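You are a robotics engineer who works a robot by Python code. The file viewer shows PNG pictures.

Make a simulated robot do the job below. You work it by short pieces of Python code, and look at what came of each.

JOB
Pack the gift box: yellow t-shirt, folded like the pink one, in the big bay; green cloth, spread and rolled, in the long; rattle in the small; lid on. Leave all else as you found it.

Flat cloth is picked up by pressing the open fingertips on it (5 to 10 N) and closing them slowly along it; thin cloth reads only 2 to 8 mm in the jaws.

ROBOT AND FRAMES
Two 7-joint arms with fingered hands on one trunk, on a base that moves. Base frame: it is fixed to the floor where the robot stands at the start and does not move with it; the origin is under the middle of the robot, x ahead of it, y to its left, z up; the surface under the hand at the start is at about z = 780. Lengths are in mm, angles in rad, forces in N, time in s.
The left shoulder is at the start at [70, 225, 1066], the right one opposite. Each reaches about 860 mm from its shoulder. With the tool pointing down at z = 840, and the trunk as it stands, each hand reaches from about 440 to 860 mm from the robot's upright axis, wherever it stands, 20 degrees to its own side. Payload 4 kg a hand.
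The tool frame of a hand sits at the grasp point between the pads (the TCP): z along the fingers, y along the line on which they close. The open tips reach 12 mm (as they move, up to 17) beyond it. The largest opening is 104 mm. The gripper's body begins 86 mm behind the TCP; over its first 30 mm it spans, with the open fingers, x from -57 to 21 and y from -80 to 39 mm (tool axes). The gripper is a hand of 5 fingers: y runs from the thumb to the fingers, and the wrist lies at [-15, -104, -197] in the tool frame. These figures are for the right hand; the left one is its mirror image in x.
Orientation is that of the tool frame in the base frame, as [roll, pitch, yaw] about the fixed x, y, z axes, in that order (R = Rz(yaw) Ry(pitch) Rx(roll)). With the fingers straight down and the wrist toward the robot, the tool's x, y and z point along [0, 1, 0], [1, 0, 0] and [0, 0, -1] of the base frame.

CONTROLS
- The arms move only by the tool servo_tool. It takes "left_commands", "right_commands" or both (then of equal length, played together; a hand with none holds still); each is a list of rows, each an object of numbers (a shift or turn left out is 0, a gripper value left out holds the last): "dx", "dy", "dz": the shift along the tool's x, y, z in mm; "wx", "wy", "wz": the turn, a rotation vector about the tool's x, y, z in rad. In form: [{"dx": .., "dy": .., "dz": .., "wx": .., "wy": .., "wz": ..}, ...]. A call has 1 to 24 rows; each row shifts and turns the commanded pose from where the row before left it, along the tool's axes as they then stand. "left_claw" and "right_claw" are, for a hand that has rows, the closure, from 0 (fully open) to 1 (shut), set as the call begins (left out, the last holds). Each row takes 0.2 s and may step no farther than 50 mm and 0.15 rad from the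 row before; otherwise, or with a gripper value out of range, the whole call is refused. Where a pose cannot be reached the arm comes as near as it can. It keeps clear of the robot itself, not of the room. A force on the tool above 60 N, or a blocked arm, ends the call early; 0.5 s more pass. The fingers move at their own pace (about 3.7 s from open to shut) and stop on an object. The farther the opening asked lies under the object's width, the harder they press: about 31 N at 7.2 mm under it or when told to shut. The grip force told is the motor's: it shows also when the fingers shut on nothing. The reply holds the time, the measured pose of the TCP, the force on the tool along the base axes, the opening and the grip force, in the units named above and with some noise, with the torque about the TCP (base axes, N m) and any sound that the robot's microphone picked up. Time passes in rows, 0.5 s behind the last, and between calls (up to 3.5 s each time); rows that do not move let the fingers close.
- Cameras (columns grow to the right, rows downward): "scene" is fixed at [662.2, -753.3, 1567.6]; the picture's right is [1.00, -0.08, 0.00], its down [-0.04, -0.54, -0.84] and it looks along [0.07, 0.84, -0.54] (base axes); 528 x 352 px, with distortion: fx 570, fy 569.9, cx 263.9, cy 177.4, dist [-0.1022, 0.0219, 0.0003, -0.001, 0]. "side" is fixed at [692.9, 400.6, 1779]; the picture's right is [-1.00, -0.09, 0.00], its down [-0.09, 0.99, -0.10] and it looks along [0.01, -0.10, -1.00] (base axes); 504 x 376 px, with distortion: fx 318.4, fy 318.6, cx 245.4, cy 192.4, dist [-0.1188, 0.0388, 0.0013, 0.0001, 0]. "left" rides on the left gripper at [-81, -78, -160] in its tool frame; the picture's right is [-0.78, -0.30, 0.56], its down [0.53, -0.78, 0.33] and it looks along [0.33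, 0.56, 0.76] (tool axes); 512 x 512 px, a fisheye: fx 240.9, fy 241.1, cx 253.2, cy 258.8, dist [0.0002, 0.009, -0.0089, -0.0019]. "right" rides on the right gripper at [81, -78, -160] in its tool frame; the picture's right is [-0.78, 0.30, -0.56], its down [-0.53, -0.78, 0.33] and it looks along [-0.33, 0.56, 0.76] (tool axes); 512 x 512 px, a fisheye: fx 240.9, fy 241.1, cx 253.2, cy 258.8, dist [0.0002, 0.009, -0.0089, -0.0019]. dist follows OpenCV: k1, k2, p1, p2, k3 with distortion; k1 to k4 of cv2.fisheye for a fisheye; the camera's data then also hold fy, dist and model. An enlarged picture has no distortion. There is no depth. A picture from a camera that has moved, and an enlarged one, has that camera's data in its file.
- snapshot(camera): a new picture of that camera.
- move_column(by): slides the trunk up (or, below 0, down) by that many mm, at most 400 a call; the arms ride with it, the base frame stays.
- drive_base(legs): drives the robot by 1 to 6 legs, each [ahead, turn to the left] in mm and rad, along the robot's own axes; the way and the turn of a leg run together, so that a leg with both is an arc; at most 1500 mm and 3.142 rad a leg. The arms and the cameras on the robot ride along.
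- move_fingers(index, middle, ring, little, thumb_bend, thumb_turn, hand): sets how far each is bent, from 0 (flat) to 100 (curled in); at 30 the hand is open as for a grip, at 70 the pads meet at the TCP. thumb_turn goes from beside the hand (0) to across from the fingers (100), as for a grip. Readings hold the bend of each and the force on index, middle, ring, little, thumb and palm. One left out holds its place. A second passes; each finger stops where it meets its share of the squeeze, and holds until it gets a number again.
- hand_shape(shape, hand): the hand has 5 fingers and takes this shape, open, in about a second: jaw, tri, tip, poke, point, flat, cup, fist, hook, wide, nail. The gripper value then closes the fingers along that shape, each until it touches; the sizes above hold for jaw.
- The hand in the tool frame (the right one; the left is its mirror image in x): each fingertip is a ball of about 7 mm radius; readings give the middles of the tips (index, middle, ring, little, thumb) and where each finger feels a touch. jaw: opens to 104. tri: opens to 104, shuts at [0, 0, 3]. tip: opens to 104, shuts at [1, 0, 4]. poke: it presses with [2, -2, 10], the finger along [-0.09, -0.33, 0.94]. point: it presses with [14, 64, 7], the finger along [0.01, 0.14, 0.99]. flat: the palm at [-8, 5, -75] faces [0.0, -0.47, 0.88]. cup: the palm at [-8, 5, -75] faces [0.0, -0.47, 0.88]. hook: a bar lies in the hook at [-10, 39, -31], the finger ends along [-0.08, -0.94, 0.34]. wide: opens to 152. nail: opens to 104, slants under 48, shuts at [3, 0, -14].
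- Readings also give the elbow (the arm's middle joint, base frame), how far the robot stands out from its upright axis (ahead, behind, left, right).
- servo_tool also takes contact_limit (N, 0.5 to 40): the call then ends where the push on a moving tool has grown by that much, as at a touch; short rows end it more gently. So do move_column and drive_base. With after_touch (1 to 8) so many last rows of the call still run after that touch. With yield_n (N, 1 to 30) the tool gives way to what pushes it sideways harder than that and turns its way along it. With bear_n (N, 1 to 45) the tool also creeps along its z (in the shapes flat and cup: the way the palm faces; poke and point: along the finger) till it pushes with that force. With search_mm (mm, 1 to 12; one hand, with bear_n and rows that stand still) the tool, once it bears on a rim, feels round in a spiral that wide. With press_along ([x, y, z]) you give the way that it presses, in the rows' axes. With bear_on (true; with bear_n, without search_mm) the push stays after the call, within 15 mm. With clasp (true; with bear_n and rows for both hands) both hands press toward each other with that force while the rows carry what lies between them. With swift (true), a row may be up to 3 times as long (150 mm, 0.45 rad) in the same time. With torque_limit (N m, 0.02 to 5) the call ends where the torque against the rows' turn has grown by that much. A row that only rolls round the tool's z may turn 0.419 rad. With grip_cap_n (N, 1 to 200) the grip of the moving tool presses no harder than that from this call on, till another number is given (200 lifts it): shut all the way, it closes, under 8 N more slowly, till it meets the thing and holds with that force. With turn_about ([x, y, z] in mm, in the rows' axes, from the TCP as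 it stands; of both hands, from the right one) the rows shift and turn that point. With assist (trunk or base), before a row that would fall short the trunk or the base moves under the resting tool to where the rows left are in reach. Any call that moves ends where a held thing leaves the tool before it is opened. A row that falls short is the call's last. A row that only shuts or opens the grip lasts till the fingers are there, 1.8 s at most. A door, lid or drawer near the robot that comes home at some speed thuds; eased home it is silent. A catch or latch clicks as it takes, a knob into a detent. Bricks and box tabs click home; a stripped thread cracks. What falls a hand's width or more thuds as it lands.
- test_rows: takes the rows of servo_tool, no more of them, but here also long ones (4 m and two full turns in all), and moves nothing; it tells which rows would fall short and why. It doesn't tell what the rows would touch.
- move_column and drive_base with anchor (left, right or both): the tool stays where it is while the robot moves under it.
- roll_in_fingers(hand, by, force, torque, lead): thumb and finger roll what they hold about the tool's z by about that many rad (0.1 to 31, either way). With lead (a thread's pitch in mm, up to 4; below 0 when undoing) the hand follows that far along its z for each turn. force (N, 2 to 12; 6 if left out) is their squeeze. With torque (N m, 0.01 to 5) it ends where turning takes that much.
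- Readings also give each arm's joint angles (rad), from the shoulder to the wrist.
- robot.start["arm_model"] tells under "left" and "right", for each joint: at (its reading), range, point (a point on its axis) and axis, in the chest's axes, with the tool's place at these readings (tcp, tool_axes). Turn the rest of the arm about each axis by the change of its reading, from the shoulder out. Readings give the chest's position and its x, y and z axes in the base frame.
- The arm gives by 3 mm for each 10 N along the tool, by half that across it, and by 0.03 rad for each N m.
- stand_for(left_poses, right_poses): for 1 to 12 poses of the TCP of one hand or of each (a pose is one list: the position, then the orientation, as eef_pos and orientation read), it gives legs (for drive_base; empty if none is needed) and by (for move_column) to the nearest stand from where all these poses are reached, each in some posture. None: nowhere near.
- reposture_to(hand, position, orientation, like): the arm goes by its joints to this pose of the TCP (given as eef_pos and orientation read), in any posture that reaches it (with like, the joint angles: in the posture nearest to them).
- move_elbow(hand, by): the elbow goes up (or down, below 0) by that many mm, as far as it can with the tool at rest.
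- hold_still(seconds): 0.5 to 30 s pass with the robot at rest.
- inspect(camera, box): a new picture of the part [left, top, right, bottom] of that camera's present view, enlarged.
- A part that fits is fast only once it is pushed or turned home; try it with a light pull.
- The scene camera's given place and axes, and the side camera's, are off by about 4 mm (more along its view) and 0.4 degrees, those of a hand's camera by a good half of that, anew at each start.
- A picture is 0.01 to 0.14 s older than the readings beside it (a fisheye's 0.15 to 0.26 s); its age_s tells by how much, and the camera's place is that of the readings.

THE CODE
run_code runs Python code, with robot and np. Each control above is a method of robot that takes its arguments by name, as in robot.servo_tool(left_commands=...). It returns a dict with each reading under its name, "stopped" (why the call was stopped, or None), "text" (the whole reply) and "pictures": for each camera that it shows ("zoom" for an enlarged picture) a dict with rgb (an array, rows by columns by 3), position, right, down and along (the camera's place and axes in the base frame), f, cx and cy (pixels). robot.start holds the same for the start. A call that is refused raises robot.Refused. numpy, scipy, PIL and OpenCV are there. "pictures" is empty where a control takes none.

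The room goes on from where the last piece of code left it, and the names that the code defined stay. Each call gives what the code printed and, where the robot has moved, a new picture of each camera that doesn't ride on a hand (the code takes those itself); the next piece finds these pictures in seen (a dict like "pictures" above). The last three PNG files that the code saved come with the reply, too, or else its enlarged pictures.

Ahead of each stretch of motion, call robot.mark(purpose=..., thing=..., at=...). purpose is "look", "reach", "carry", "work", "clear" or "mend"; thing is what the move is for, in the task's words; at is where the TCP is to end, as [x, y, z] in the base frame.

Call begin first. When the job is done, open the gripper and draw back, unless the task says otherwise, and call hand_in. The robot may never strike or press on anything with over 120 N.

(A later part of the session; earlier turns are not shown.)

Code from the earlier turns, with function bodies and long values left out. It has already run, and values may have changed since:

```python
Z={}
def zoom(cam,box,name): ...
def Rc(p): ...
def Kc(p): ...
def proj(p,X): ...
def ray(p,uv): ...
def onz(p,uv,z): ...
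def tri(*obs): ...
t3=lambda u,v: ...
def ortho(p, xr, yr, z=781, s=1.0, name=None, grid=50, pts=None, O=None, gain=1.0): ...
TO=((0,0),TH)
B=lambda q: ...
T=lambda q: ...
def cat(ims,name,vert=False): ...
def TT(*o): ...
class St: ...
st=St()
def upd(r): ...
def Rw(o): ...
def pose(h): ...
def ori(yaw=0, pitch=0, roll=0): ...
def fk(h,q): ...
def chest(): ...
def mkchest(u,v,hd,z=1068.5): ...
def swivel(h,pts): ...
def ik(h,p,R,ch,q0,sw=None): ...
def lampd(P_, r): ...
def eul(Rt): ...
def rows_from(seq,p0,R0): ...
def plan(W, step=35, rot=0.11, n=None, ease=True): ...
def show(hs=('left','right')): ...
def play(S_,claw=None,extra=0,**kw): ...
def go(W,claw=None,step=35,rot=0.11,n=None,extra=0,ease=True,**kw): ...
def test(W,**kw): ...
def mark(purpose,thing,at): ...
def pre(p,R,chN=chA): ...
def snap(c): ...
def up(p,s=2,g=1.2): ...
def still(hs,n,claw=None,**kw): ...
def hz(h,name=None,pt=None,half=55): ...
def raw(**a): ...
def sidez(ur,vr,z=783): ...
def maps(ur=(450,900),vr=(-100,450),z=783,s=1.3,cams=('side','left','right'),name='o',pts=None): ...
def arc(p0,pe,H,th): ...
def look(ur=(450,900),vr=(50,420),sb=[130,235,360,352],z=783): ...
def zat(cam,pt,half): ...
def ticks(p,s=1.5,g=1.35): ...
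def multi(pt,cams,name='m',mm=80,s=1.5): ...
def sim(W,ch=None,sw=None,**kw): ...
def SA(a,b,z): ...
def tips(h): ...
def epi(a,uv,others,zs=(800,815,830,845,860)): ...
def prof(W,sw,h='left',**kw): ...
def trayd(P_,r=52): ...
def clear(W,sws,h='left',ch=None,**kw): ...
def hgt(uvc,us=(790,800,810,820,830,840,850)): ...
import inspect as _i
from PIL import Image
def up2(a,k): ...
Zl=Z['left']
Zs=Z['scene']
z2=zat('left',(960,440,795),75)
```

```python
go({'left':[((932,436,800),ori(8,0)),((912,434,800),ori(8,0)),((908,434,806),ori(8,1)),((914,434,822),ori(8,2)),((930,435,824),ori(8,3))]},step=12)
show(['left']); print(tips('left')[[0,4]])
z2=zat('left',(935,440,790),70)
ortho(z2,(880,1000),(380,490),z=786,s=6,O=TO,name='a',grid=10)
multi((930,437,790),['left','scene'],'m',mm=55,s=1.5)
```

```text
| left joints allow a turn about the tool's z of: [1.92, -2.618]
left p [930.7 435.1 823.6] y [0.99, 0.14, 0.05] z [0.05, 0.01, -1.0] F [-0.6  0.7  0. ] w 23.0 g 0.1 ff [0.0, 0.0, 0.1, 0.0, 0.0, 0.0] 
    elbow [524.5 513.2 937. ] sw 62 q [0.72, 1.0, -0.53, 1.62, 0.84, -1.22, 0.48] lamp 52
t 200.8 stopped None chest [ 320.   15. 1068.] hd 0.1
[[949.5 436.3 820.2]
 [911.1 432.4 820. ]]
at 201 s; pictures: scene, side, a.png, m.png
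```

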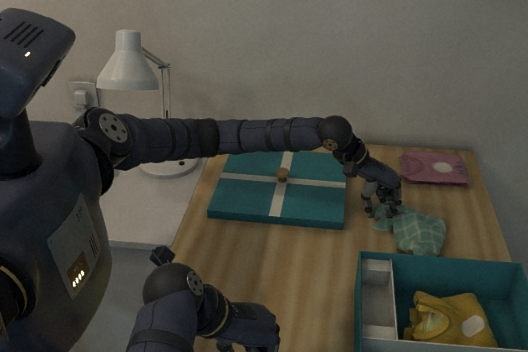

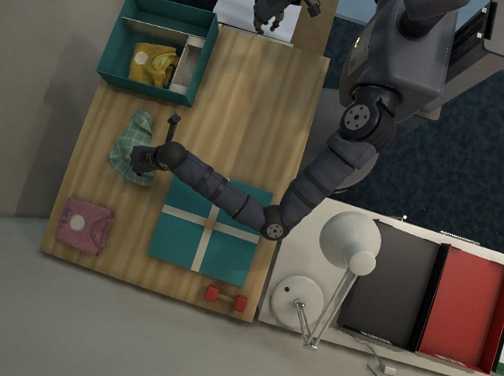

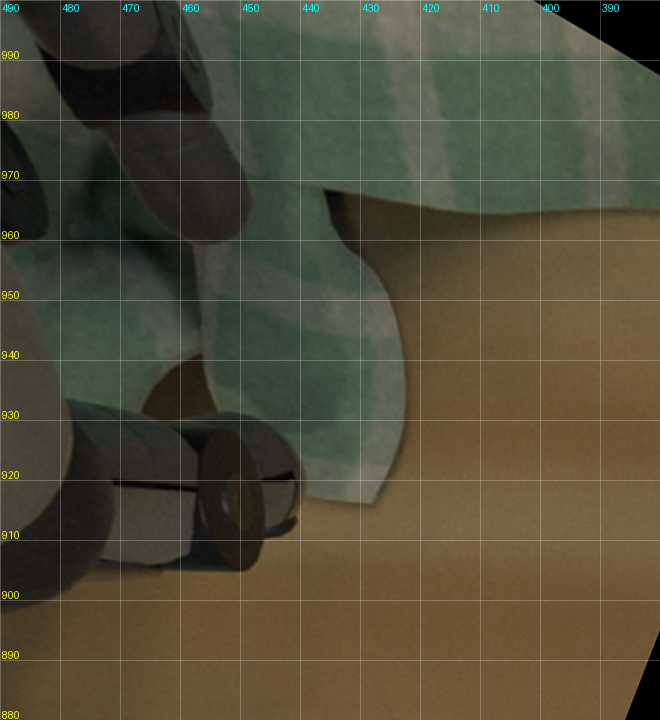

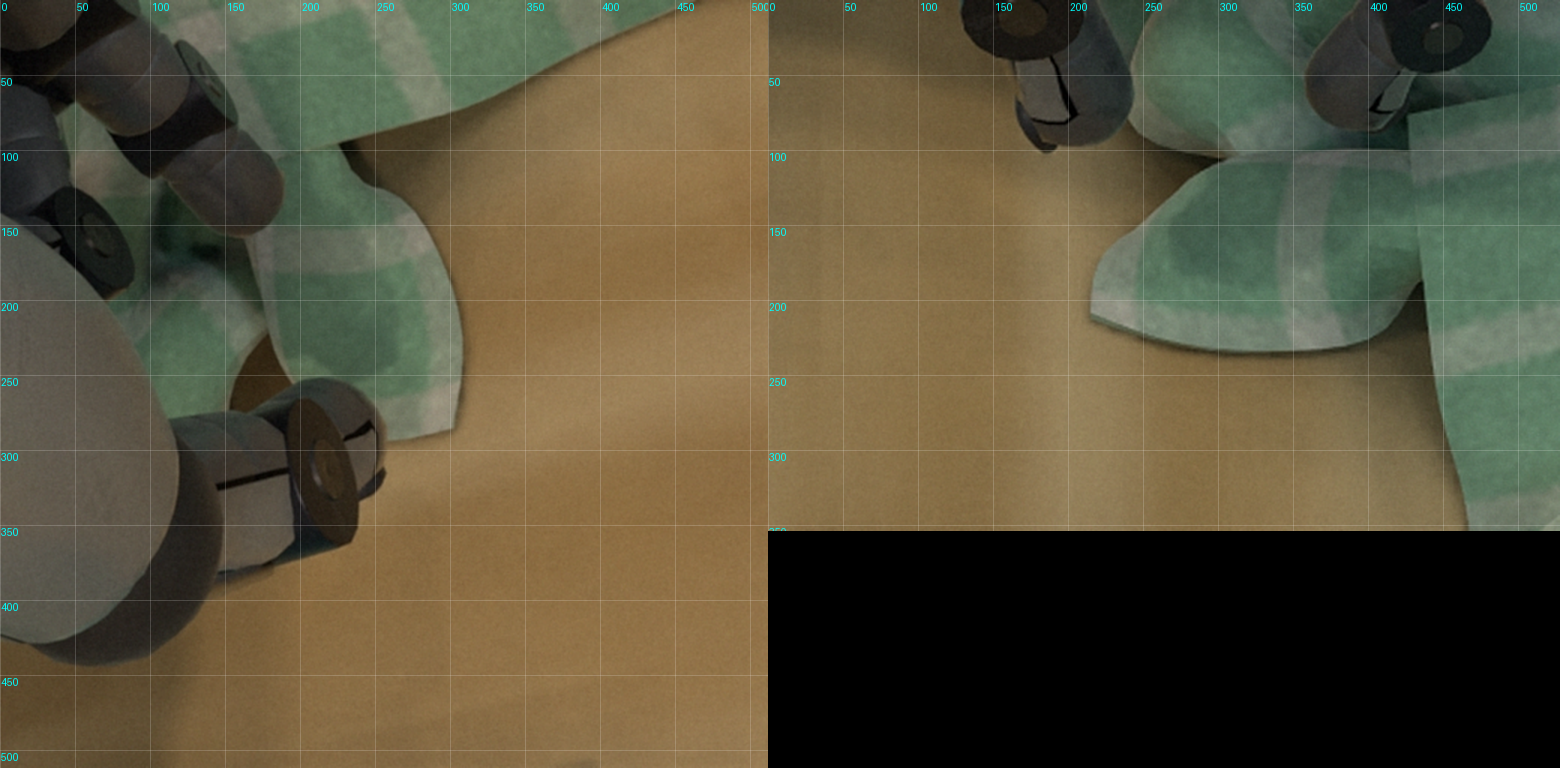

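```python
mark('reach','green cloth',(938,438,794))
go({'left':[((938,438,815),ori(8,3)),((938,438,797),ori(8,3))]},claw={'left':0.835},step=10)
still(['left'],4,bear_n=7)
show(['left']); print(tips('left')[[0,4]])
multi((935,437,790),['left','scene'],'m',mm=55,s=1.5)
```

```text
| left joints allow a turn about the tool's z of: [1.745, -2.443]
left p [937.8 438.4 793.5] y [0.99, 0.13, 0.06] z [0.06, 0.01, -1.0] F [-1.3  0.4  5.7] w 18.6 g 0.1 ff [0.0, 0.0, 0.0, 0.1, 5.5, 0.0] 
    elbow [523.5 507.9 925.9] sw 63 q [0.68, 0.98, -0.54, 1.56, 0.81, -1.13, 0.46] lamp 57
t 203.2 stopped None chest [ 319.2   14.5 1068. ] hd 0.1
[[953.7 440.8 790.1]
 [921.8 436.3 789.9]]
at 203 s; pictures: scene, side, m.png
```

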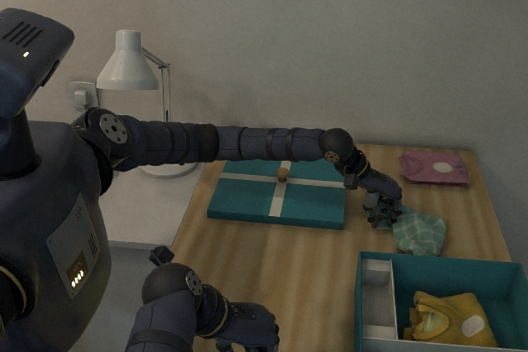

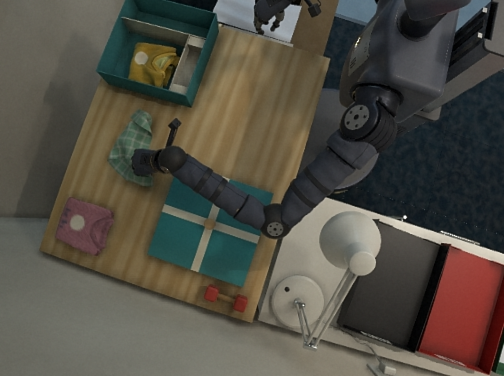

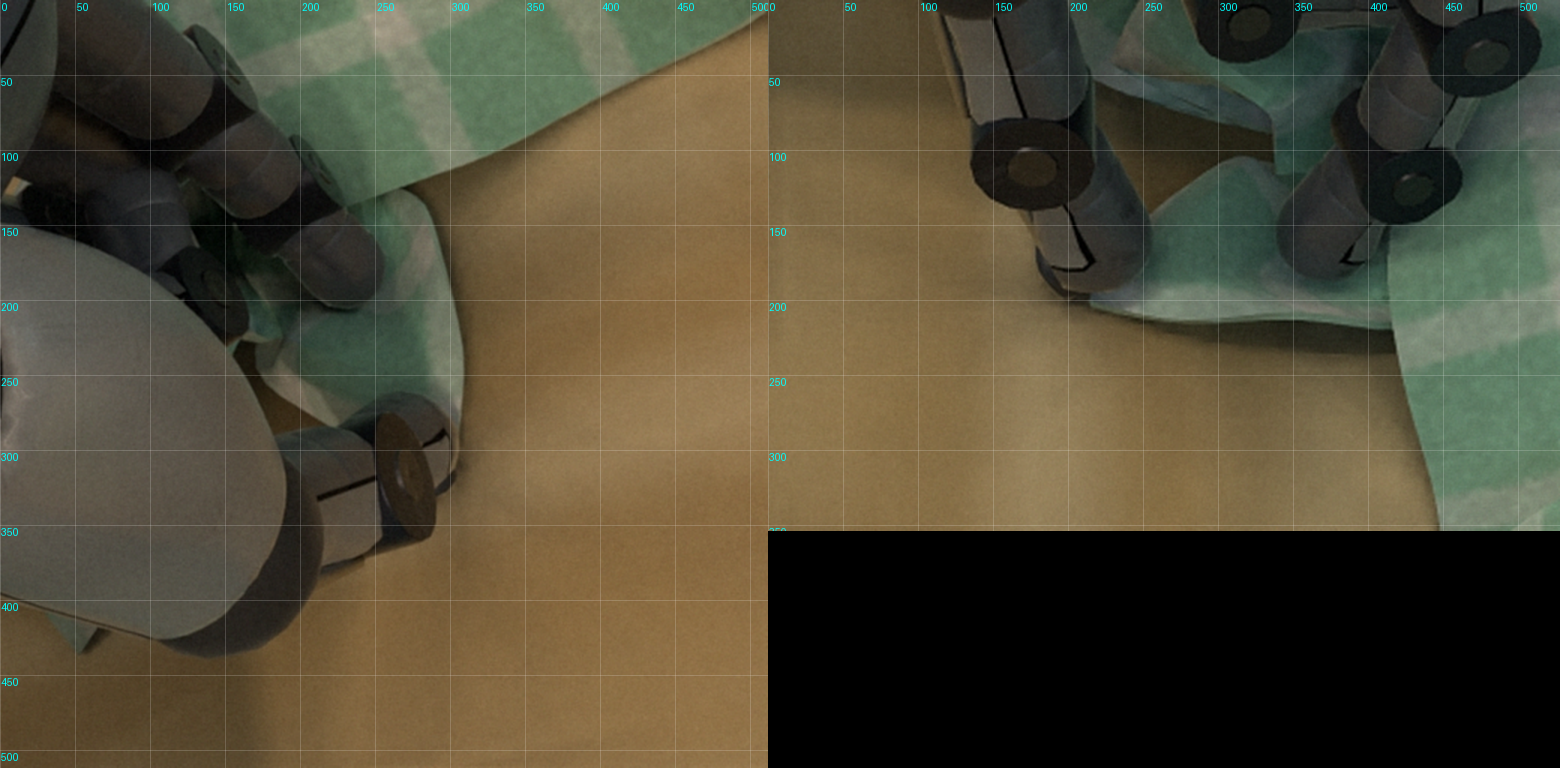

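```python
still(['left'],7,claw={'left':1.0},bear_n=7,grip_cap_n=12)
show(['left']); print(tips('left')[[0,4]])
multi((935,437,790),['left','scene'],'m',mm=55,s=1.5)
```

```text
left p [937.8 437.8 794.1] y [0.99, 0.13, 0.06] z [0.06, 0.01, -1.0] F [-1.8 -0.1  6.1] w 0.0 g 12.4 ff [0.1, 0.0, 0.0, 0.0, 5.3, 0.1] 
    elbow [523.5 507.9 925.9] sw 63 q [0.68, 0.98, -0.54, 1.57, 0.81, -1.14, 0.46] lamp 57
t 206.2 stopped None chest [ 319.3   14.4 1068. ] hd 0.1
[[942.4 433.6 791. ]
 [929.4 437.1 789.8]]
at 206 s; pictures: scene, side, m.png
```

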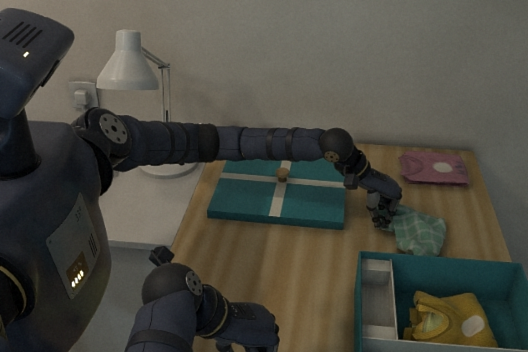

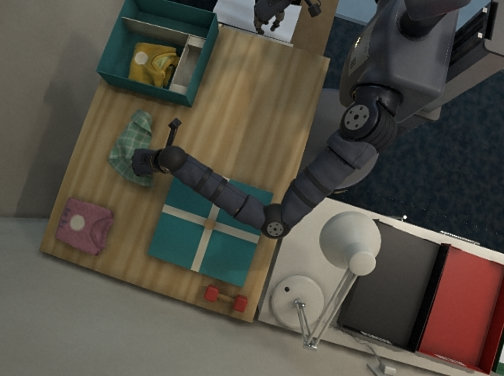

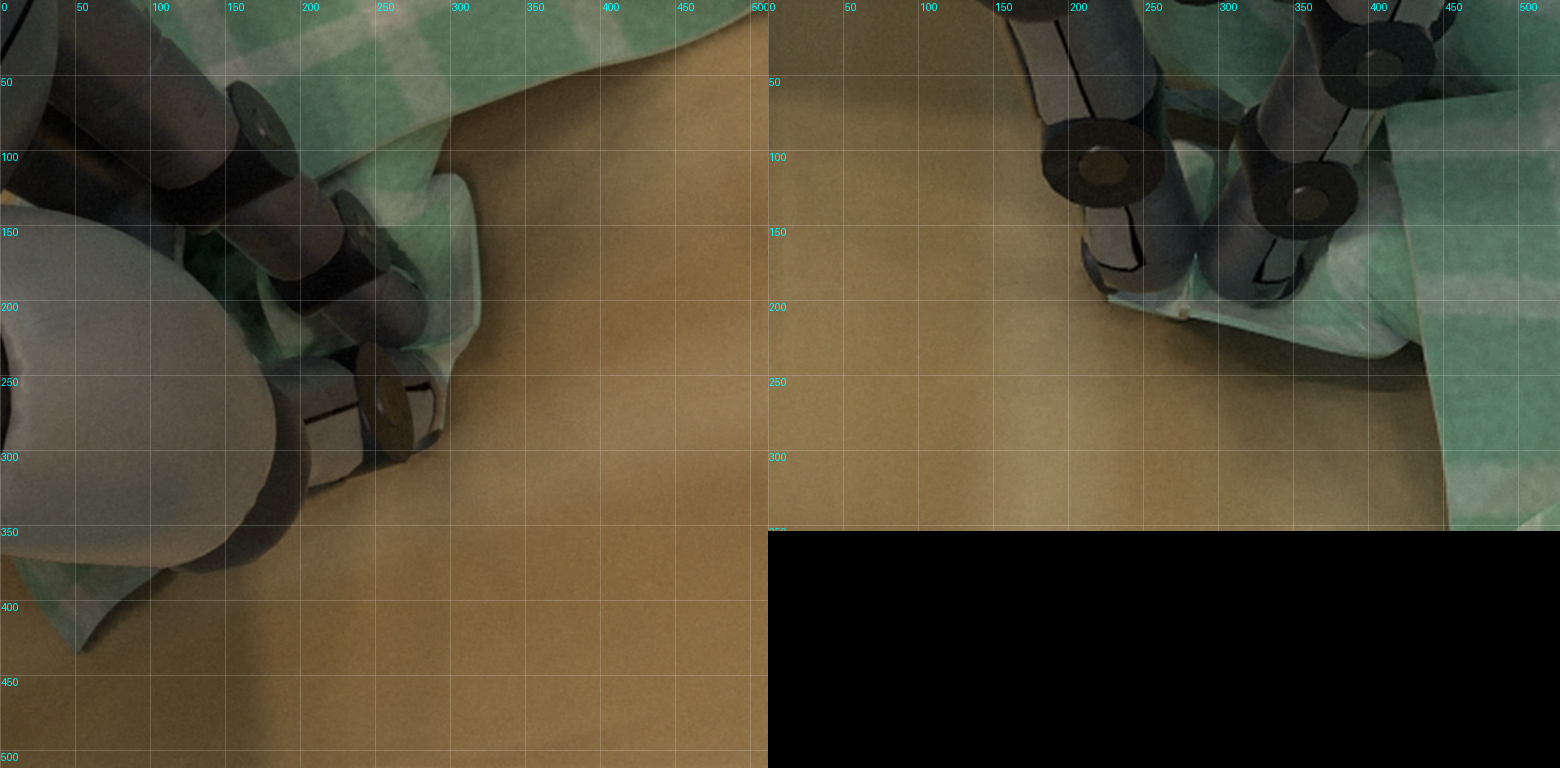

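```python
for end,yaw,pit in [((800,200,1120),0,15),((820,180,1120),0,25),((800,150,1120),0,15),((800,200,1120),15,15)]:
    W={'left':[((938,435,830),ori(8,3)),((915,370,900),ori(8,3)),((860,280,1000),ori(yaw/2+4,pit/2)),(end,ori(yaw,pit))]}
    print(end,yaw,pit); clear(W,[55,65,75,85,95])
    o=ik('left',np.array(end,float),ori(yaw,pit),chest(),np.array(st.r['left_joint angles']),75); print(np.round(o[0],2),np.round(o[2][3]))
s_=snap('side')
ortho(s_,(-200,700),(-700,200),z=0,s=0.8,O=TO,name='a',grid=100,gain=2)
r_=snap('right'); Image.fromarray(up2(r_['rgb'],1.6)).save('b.png')
```

```text
(800, 200, 1120) 0 15
sw,lamp,low,-err [(55, 64.0, 79.0, -0.0), (65, 45.0, 111.0, -0.0), (75, 27.0, 145.0, -0.0), (85, 16.0, 173.0, -0.0), (95, 14.0, 173.0, -0.0)] q [2.31, 0.95, -1.62, 2.15, 1.39, -1.47, 1.21]
[ 1.8  0.9 -1.   2.1  1.2 -1.8  1.1] [ 603.  482. 1132.]
(820, 180, 1120) 0 25
sw,lamp,low,-err [(55, 64.0, 79.0, -0.0), (65, 43.0, 111.0, -0.0), (75, 25.0, 145.0, -0.0), (85, 16.0, 173.0, -0.0), (95, 14.0, 173.0, -0.0)] q [2.19, 0.92, -1.54, 2.23, 1.14, -1.47, 1.33]
[ 1.7  0.8 -1.   2.2  1.  -1.8  1.2] [ 620.  471. 1113.]
(800, 150, 1120) 0 15
sw,lamp,low,-err [(55, 64.0, 79.0, -0.0), (65, 45.0, 111.0, -0.0), (75, 27.0, 145.0, -0.0), (85, 16.0, 173.0, -0.0), (95, 14.0, 173.0, -0.0)] q [2.16, 0.79, -1.44, 2.13, 1.33, -1.6, 1.32]
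[ 1.8  0.7 -1.   2.1  1.1 -1.9  1.2] [ 646.  436. 1131.]
(800, 200, 1120) 15 15
sw,lamp,low,-err [(55, 64.0, 79.0, -0.0), (65, 45.0, 111.0, -0.0), (75, 27.0, 145.0, -0.0), (85, 16.0, 173.0, -0.0), (95, 14.0, 173.0, -0.0)] q [2.18, 0.82, -1.47, 2.13, 1.3, -1.78, 1.45]
[ 1.9  0.8 -1.1  2.1  1.1 -2.   1.4] [ 627.  454. 1147.]
at 206 s; pictures: a.png, b.png
```

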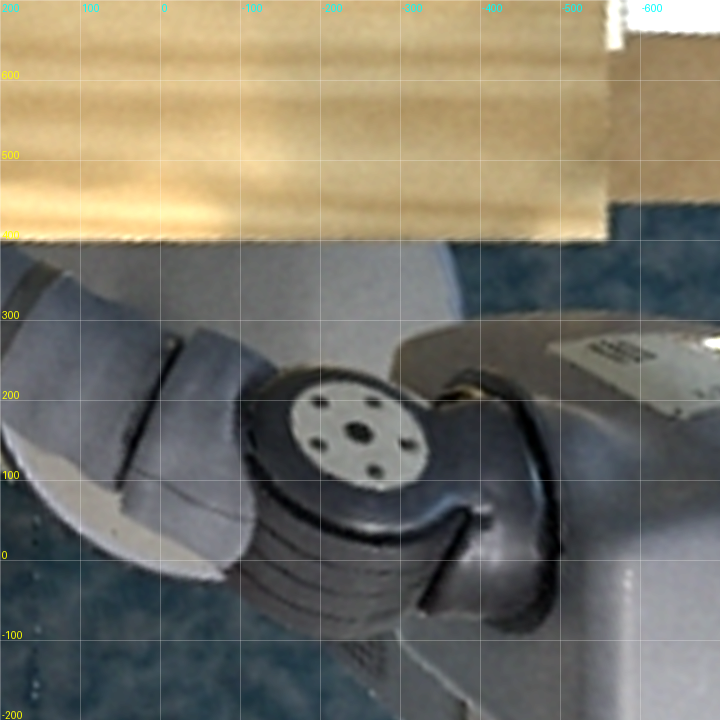

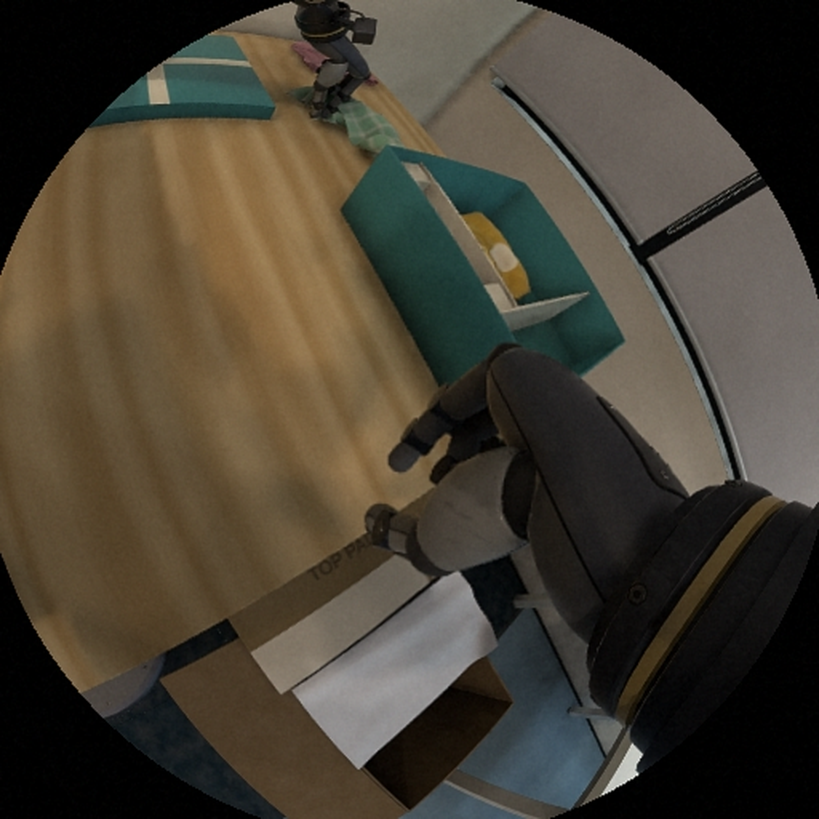

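```python
mark('carry','green cloth',(800,200,1120))
go({'left':[((937,436,825),ori(8,3)),((920,385,900),ori(8,3))]},step=22)
show(['left'])
multi((930,400,850),['left','scene'],'m',mm=130,s=1.5)
```

```text
| left joints allow a turn about the tool's z of: [2.094, -2.793]
left p [920.3 385.6 895.4] y [0.99, 0.14, 0.05] z [0.05, 0.01, -1.0] F [ 1.1  0.  -0.7] w 0.0 g 11.7 ff [0.1, 0.0, 0.0, 0.0, 0.0, 0.1] 
    elbow [553.  503.9 950. ] sw 57 q [0.87, 0.95, -0.53, 1.75, 0.83, -1.47, 0.57] lamp 60
t 208.1 stopped None chest [ 319.9   15.  1068. ] hd 0.1
at 208 s; pictures: scene, side, m.png
```

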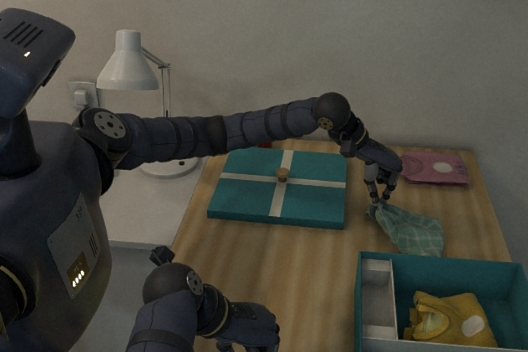

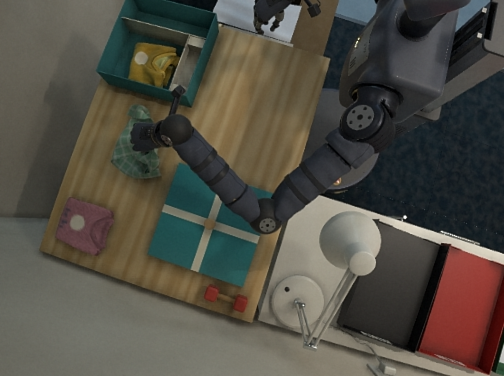

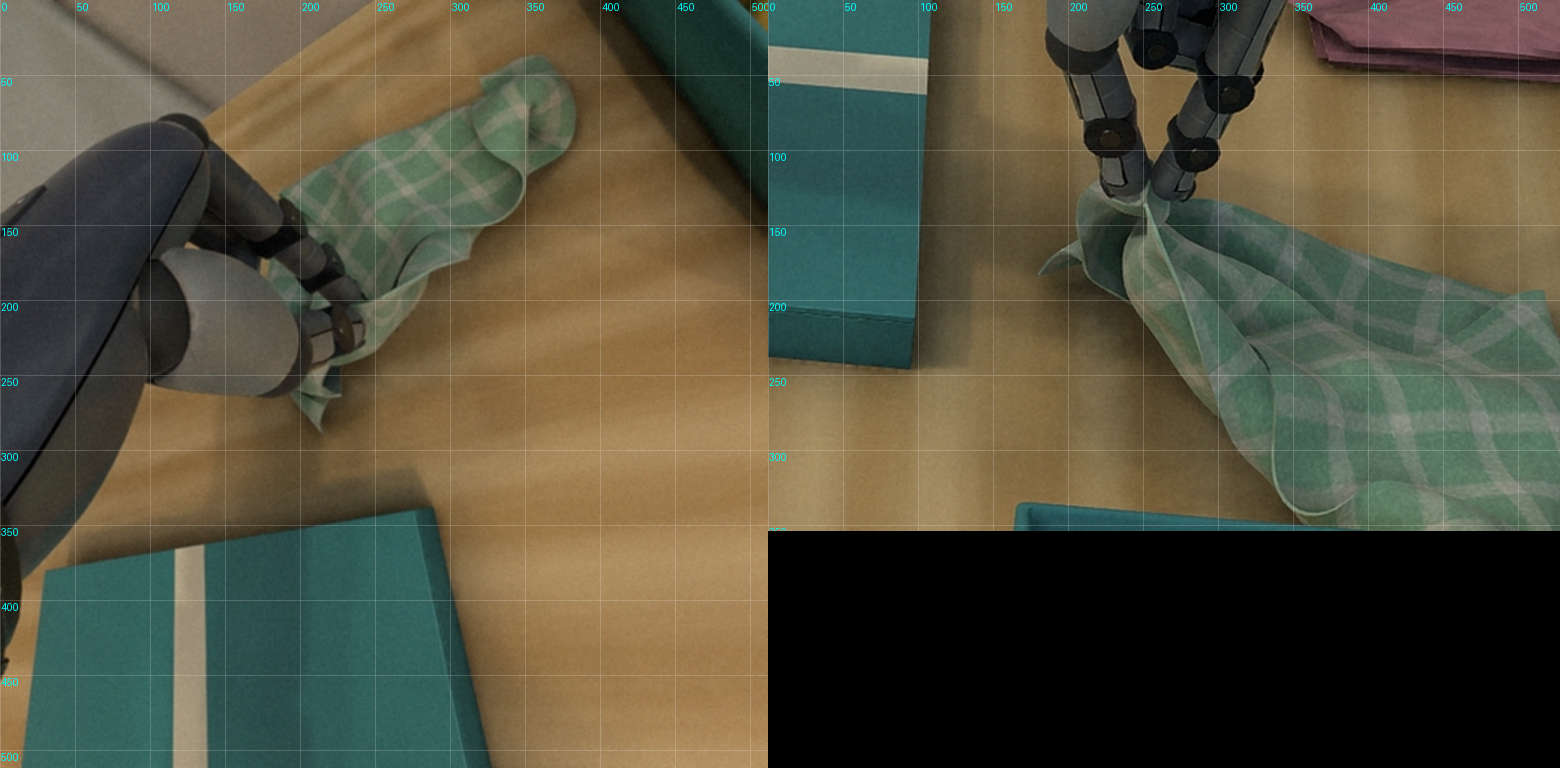

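```python
W={'left':[((890,345,1010),ori(8,8)),((830,290,1100),ori(8,15)),((780,210,1130),ori(5,22))]}
clear(W,[55,65,75,85])
go(W,step=30)
show()
multi((780,210,960),['scene','right','left'],'m',mm=230,s=1.2)
```

```text
sw,lamp,low,-err [(55, 57.0, 118.0, -0.0), (65, 37.0, 153.0, -0.0), (75, 23.0, 191.0, -0.0), (85, 14.0, 230.0, -0.0)] q [2.05, 0.96, -1.26, 2.28, 1.22, -1.73, 1.3]
  | left joints allow a turn about the tool's z of: [4.014, -2.094]
left p [ 779.7  209.5 1129.7] y [0.92, 0.08, 0.38] z [0.37, 0.04, -0.93] F [ 1.7 -0.  -0.5] w 0.0 g 12.0 ff [0.0, 0.0, 0.0, 0.0, 0.0, 0.1] 
    elbow [ 597.3  487.6 1135. ] sw 77 q [1.85, 0.9, -1.03, 2.29, 1.15, -1.87, 1.26] lamp 67
right p [706.8 -45.8 881.3] y [0.82, 0.58, 0.0] z [0.0, 0.0, -1.0] F [ 0.4  0.9 -1. ] w 21.9 g 0.0 ff [0.0, 0.0, 0.0, 0.0, 0.1, 0.0] 
    elbow [ 638.1 -428.6 1056. ] sw 87 q [1.52, 0.78, -1.48, 2.44, 1.03, -1.31, 1.1] lamp 553
t 211.6 stopped None chest [ 319.9   14.7 1068. ] hd 0.1
at 213 s; pictures: scene, side, m.png
```

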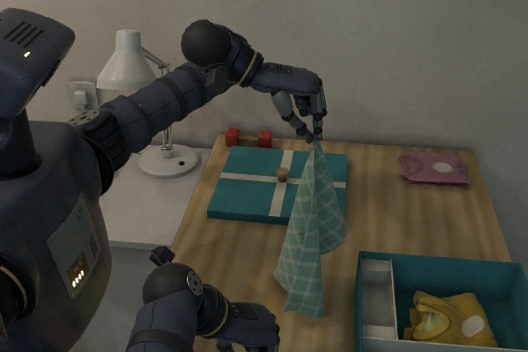

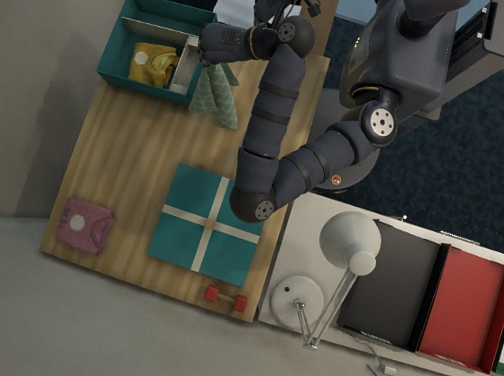

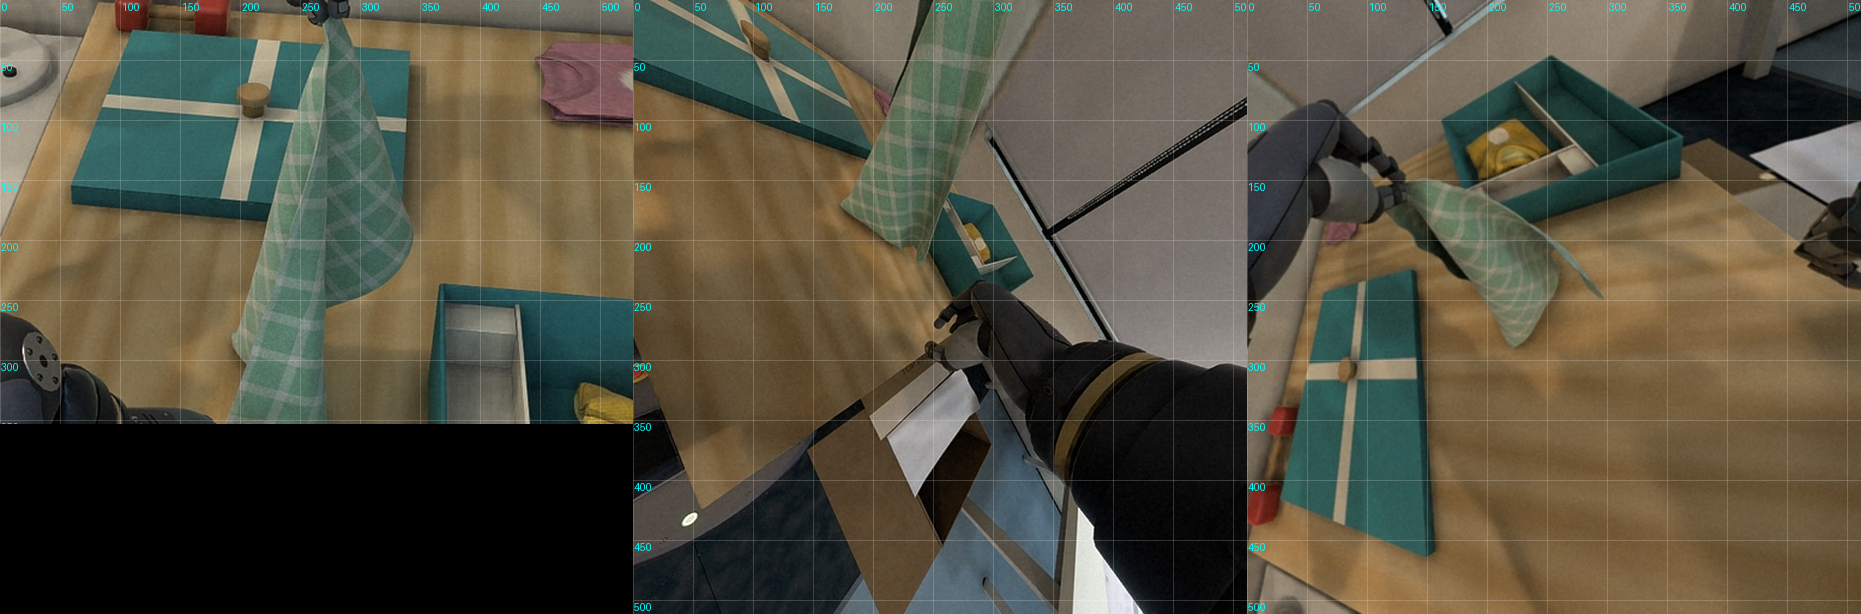

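```python
Zs=zoom('scene',[235,190,385,335],'zs'); 
multi((770,190,880),['left','side'],'m',mm=150,s=1.7)
Zl=Z['left']; Zd=Z['side']
Zr=zat('right',(760,170,880),130)
Image.fromarray(np.array(ticks(Zr['rgb'],1.7)) if not isinstance(ticks(Zr['rgb'],1.7),np.ndarray) else ticks(Zr['rgb'],1.7)).save('a.png')
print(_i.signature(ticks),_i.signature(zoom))
```

```text
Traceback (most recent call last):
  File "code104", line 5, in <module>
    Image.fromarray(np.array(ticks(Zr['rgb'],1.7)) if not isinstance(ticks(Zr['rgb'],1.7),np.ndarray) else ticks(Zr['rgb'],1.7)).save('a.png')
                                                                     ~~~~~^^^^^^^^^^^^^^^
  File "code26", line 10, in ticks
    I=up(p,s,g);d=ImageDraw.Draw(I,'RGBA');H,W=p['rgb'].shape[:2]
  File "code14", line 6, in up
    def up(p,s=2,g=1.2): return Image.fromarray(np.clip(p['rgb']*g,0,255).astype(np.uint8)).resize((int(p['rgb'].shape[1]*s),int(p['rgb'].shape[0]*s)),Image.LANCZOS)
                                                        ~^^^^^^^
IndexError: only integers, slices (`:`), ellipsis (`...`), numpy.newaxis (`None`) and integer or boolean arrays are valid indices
at 217 s; pictures: zs.png, m.png
```

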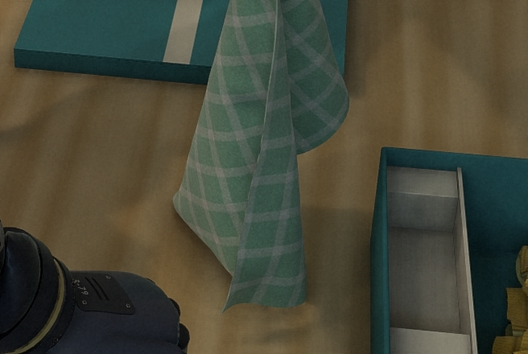

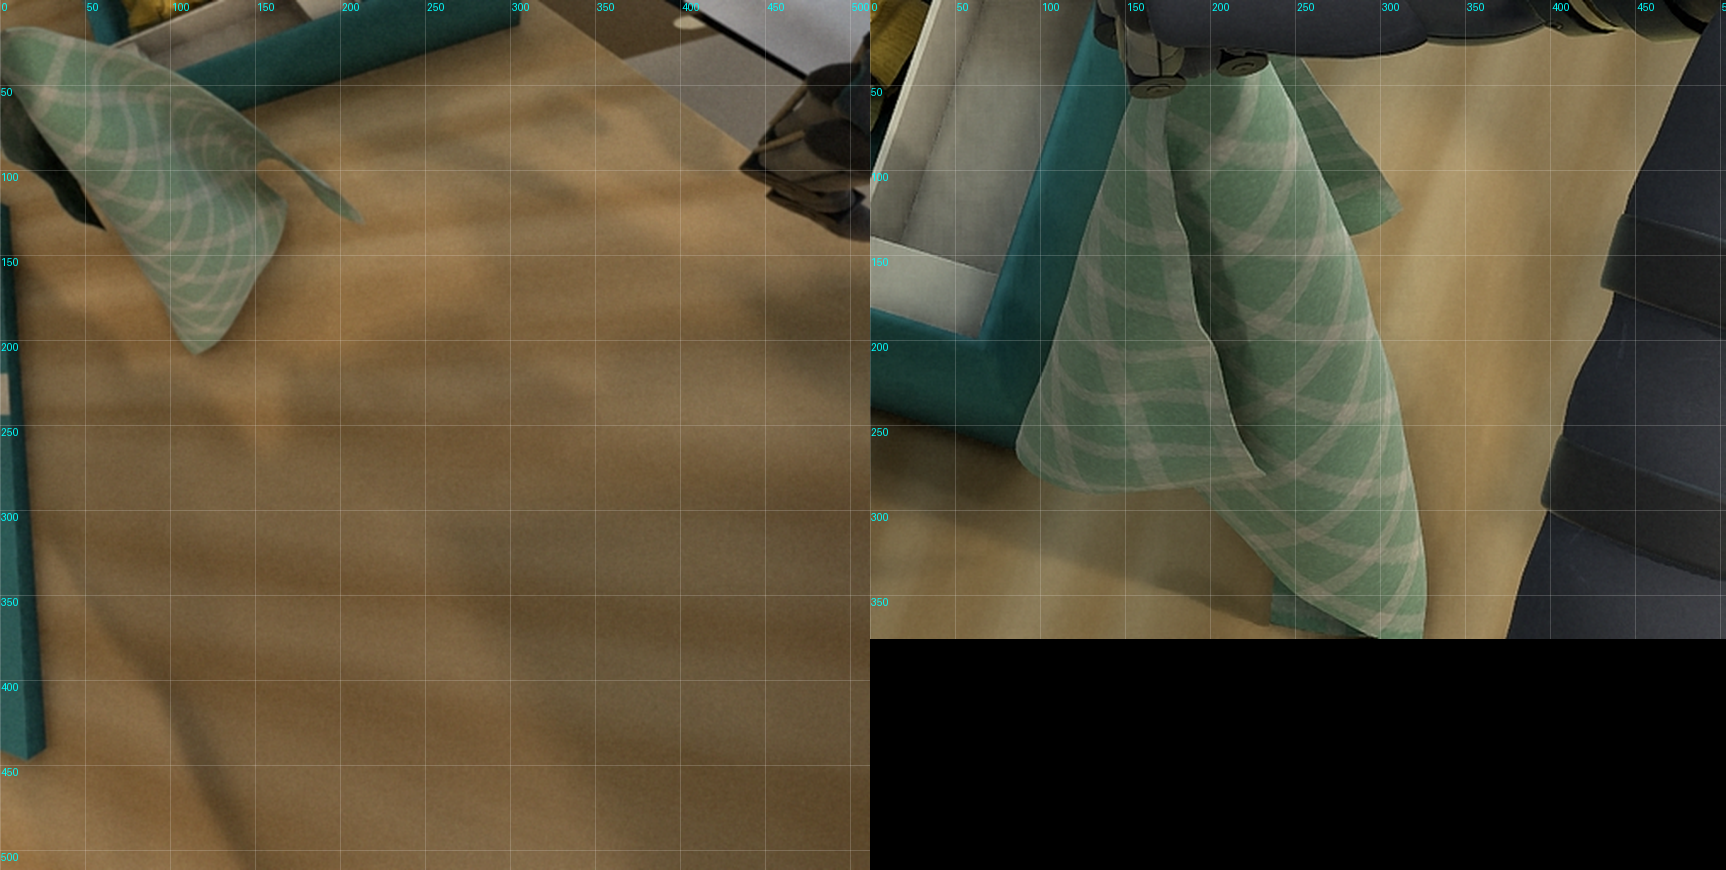

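```python
print('B',TT((Zl,(213,130)),(Zd,(313,122)),(Zs,(222,310))))
print('B ls',TT((Zl,(213,130)),(Zd,(313,122))))
multi((750,150,865),['right','scene','left'],'m',mm=90,s=1.2)
```

```text
B (array([764., 111., 815.]), array([3.6, 3.7, 3.1]))
B ls (array([765., 108., 802.]), array([2.1, 2.1]))
at 217 s; pictures: m.png
```

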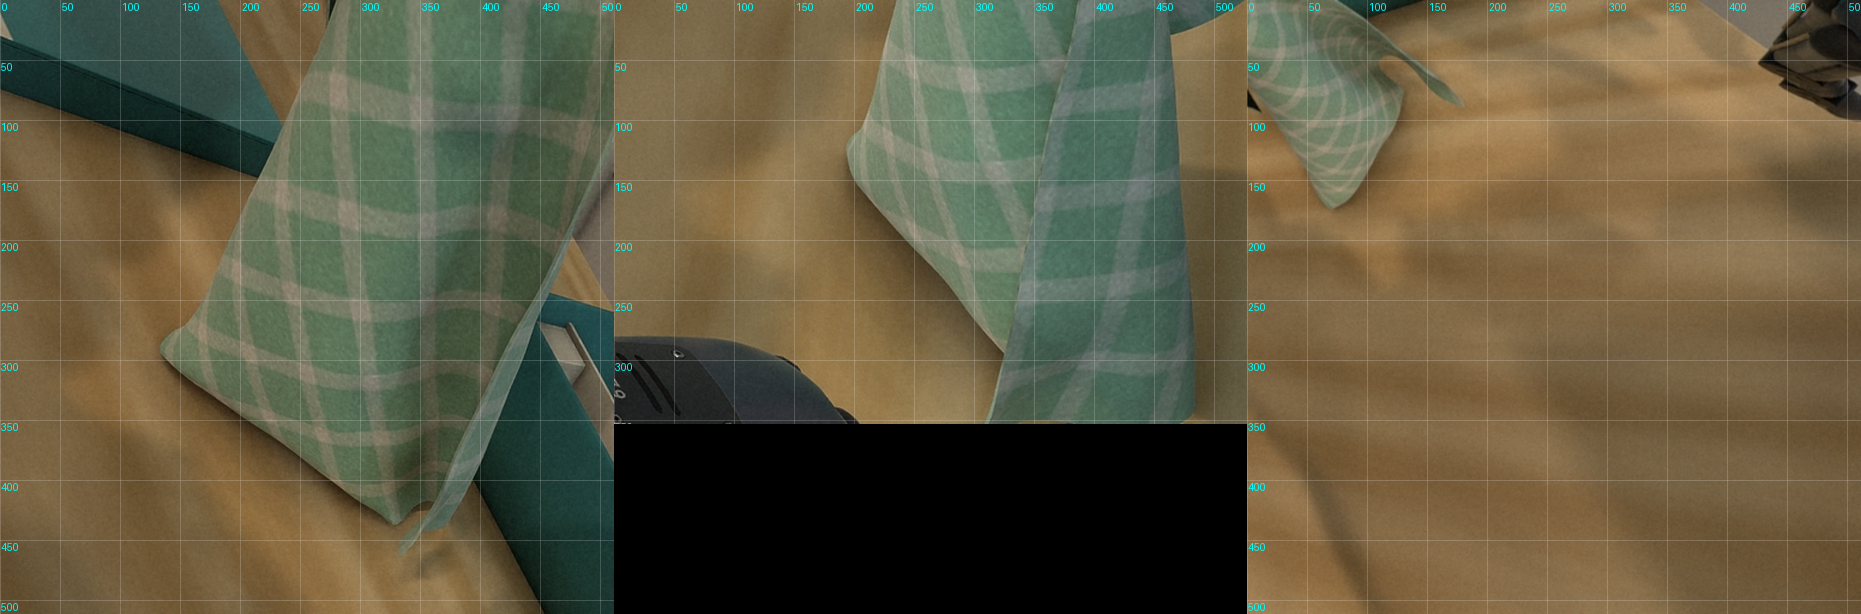

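```python
Zr=Z['right']
print('B',TT((Zl,(213,130)),(Zd,(313,122)),(Zs,(222,310)),(Zr,(335,463))))
print('B',TT((Zl,(213,130)),(Zr,(335,463))))
print('D',TT((Zl,(62,134)),(Zd,(232,278))))
print('Dfold',TT((Zs,(349,110)),(Zd,(90,268))))
print('A',onz(Zd,(235,366),783) if True else 0, T(onz(Zd,(235,366),783)))
multi((780,260,900),['side','left','scene'],'m',mm=170,s=1.2)
a=zoom('scene',[255,125,365,235],'zs')
```

```text
B (array([764., 111., 814.]), array([3.5, 3.1, 4.1, 1.9]))
B (array([763., 108., 814.]), array([1.7, 1.7]))
D (array([764., 255., 906.]), array([2.4, 2.4]))
Dfold (array([849., 268., 887.]), array([3.4, 3.4]))
A [804.7 107.  783. ] [765.4 270.6 783. ]
at 217 s; pictures: m.png, zs.png
```

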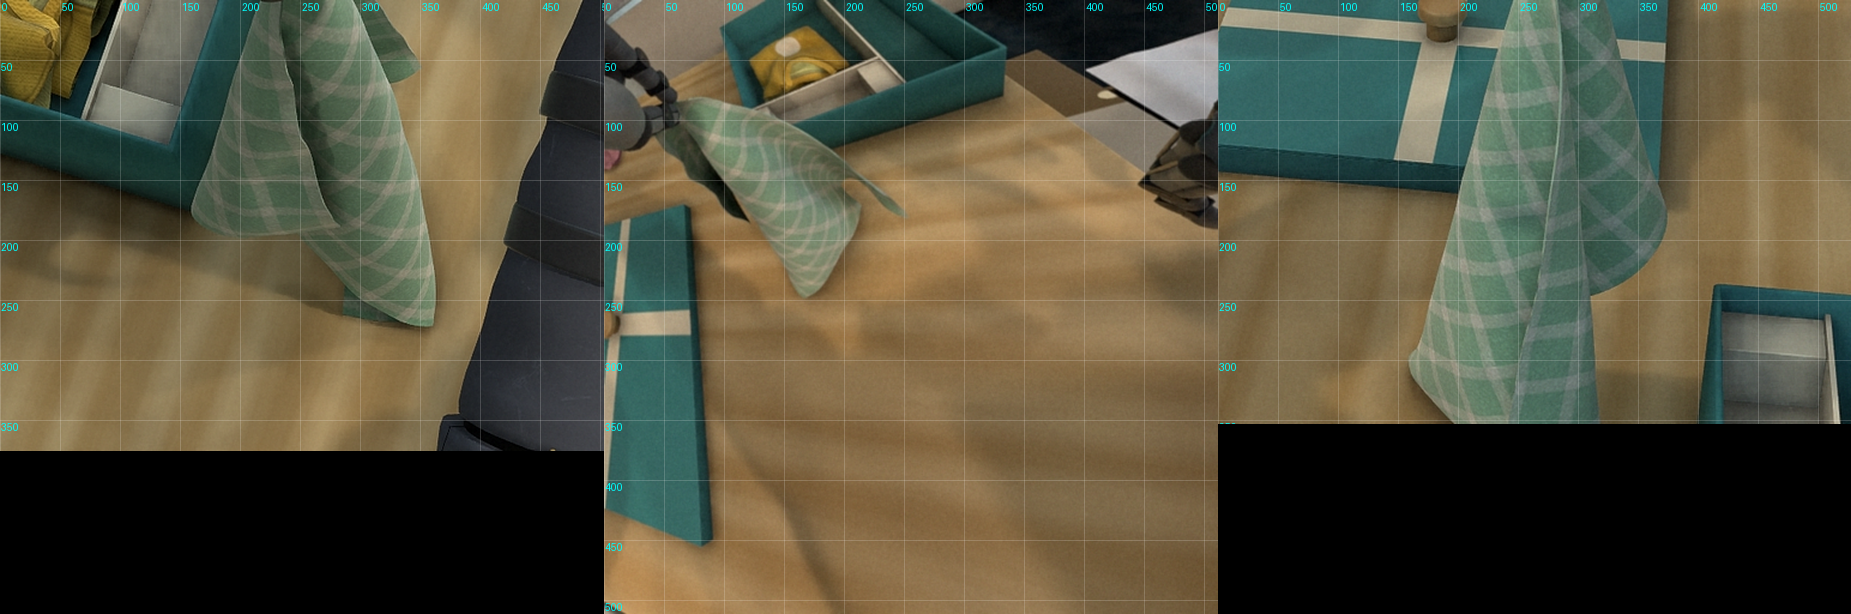

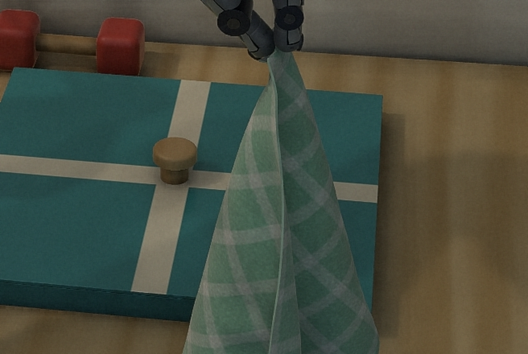

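```python
multi((778,122,830),['right','scene','left'],'m',mm=55,s=1.2)
print(T(Z['right']['position']),T(Z['left']['position']))
```

```text
[ 596.8  -25.  1040.6] [ 655.3  117.9 1248.1]
at 217 s; pictures: m.png
```

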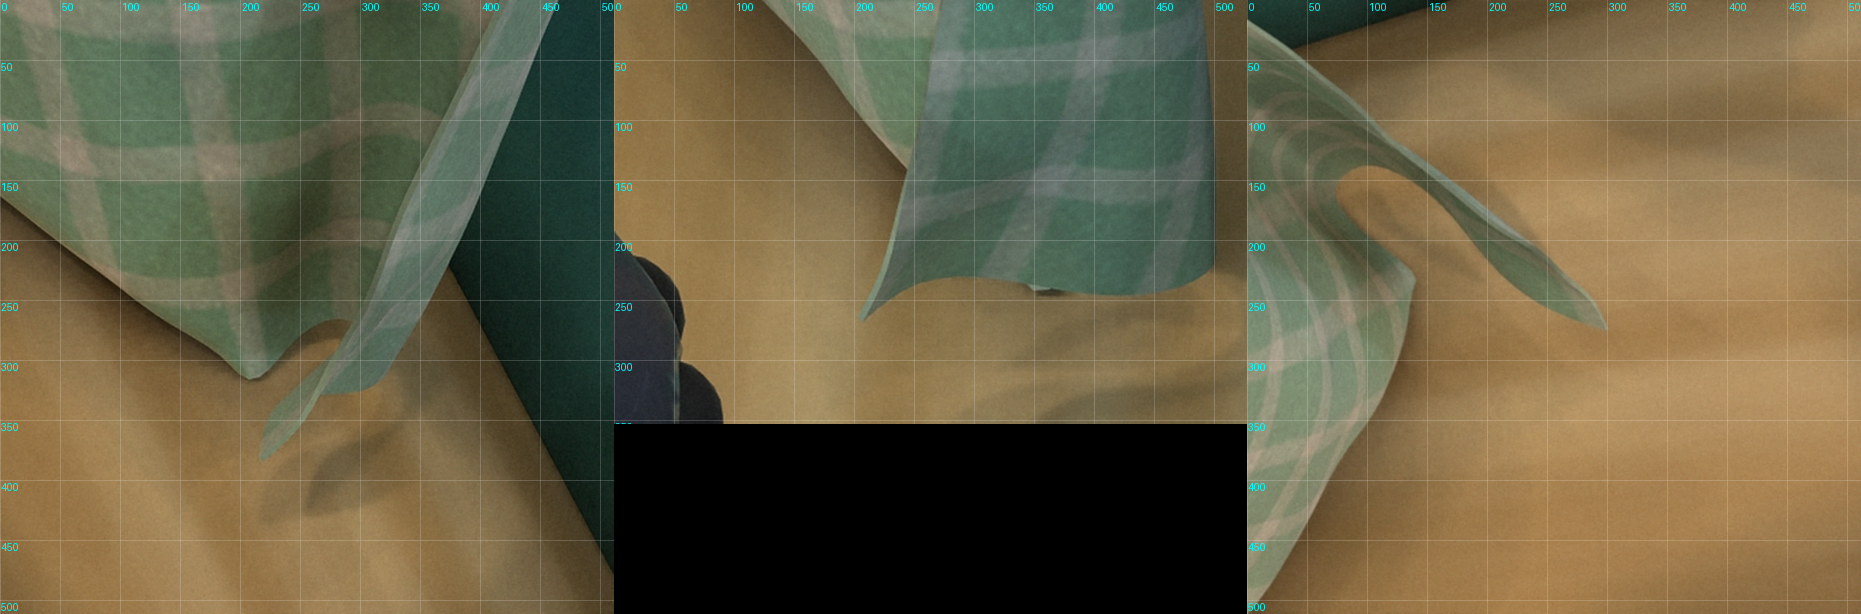

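```python
Zr,Zs,Zl=Z['right'],Z['scene'],Z['left']
print('B',TT((Zr,(217,383)),(Zs,(205,267)),(Zl,(300,276))), TT((Zr,(217,383)),(Zl,(300,276))))
print('fold',TT((Zr,(300,268)),(Zs,(500,222)),(Zl,(95,140))))
print('BA mid',TT((Zr,(310,326)),(Zs,(420,245)),(Zl,(160,162))))
print('BC',TT((Zr,(283,293)),(Zs,(243,180))))
print('BC2',TT((Zr,(335,185)),(Zs,(265,55))))
print('body',TT((Zr,(210,315)),(Zl,(140,232))))
def fr(ybear,tilt,zb=None):
    y=np.array([np.cos(np.radians(ybear)),np.sin(np.radians(ybear)),0])
    f=np.array([y[1],-y[0],0])  # bearing ybear-90
    z=f*np.sin(np.radians(tilt))+np.array([0,0,-np.cos(np.radians(tilt))])
    return np.c_[np.cross(y,z),y,z]
print(np.round(fr(120,35),2)); print(np.round(ori(120,0,35),2)); print(np.round(ori(120,0,-35),2))
```

```text
B (array([763., 110., 813.]), array([2.9, 4. , 2.4])) (array([761., 109., 813.]), array([1.7, 1.7]))
fold (array([823., 149., 795.]), array([6.6, 4.3, 5.5]))
BA mid (array([808., 129., 804.]), array([3.2, 4.2, 2.6]))
BC (array([773., 117., 835.]), array([0.3, 0.3]))
BC2 (array([776., 123., 865.]), array([0.2, 0.2]))
body (array([791., 147., 784.]), array([2., 2.]))
[[-0.7 -0.5  0.5]
 [-0.4  0.9  0.3]
 [-0.6  0.  -0.8]]
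[[-0.7 -0.5 -0.5]
 [-0.4  0.9 -0.3]
 [ 0.6  0.  -0.8]]
[[-0.7 -0.5  0.5]
 [-0.4  0.9  0.3]
 [-0.6  0.  -0.8]]
at 217 s; pictures: none, as the robot has not moved
```

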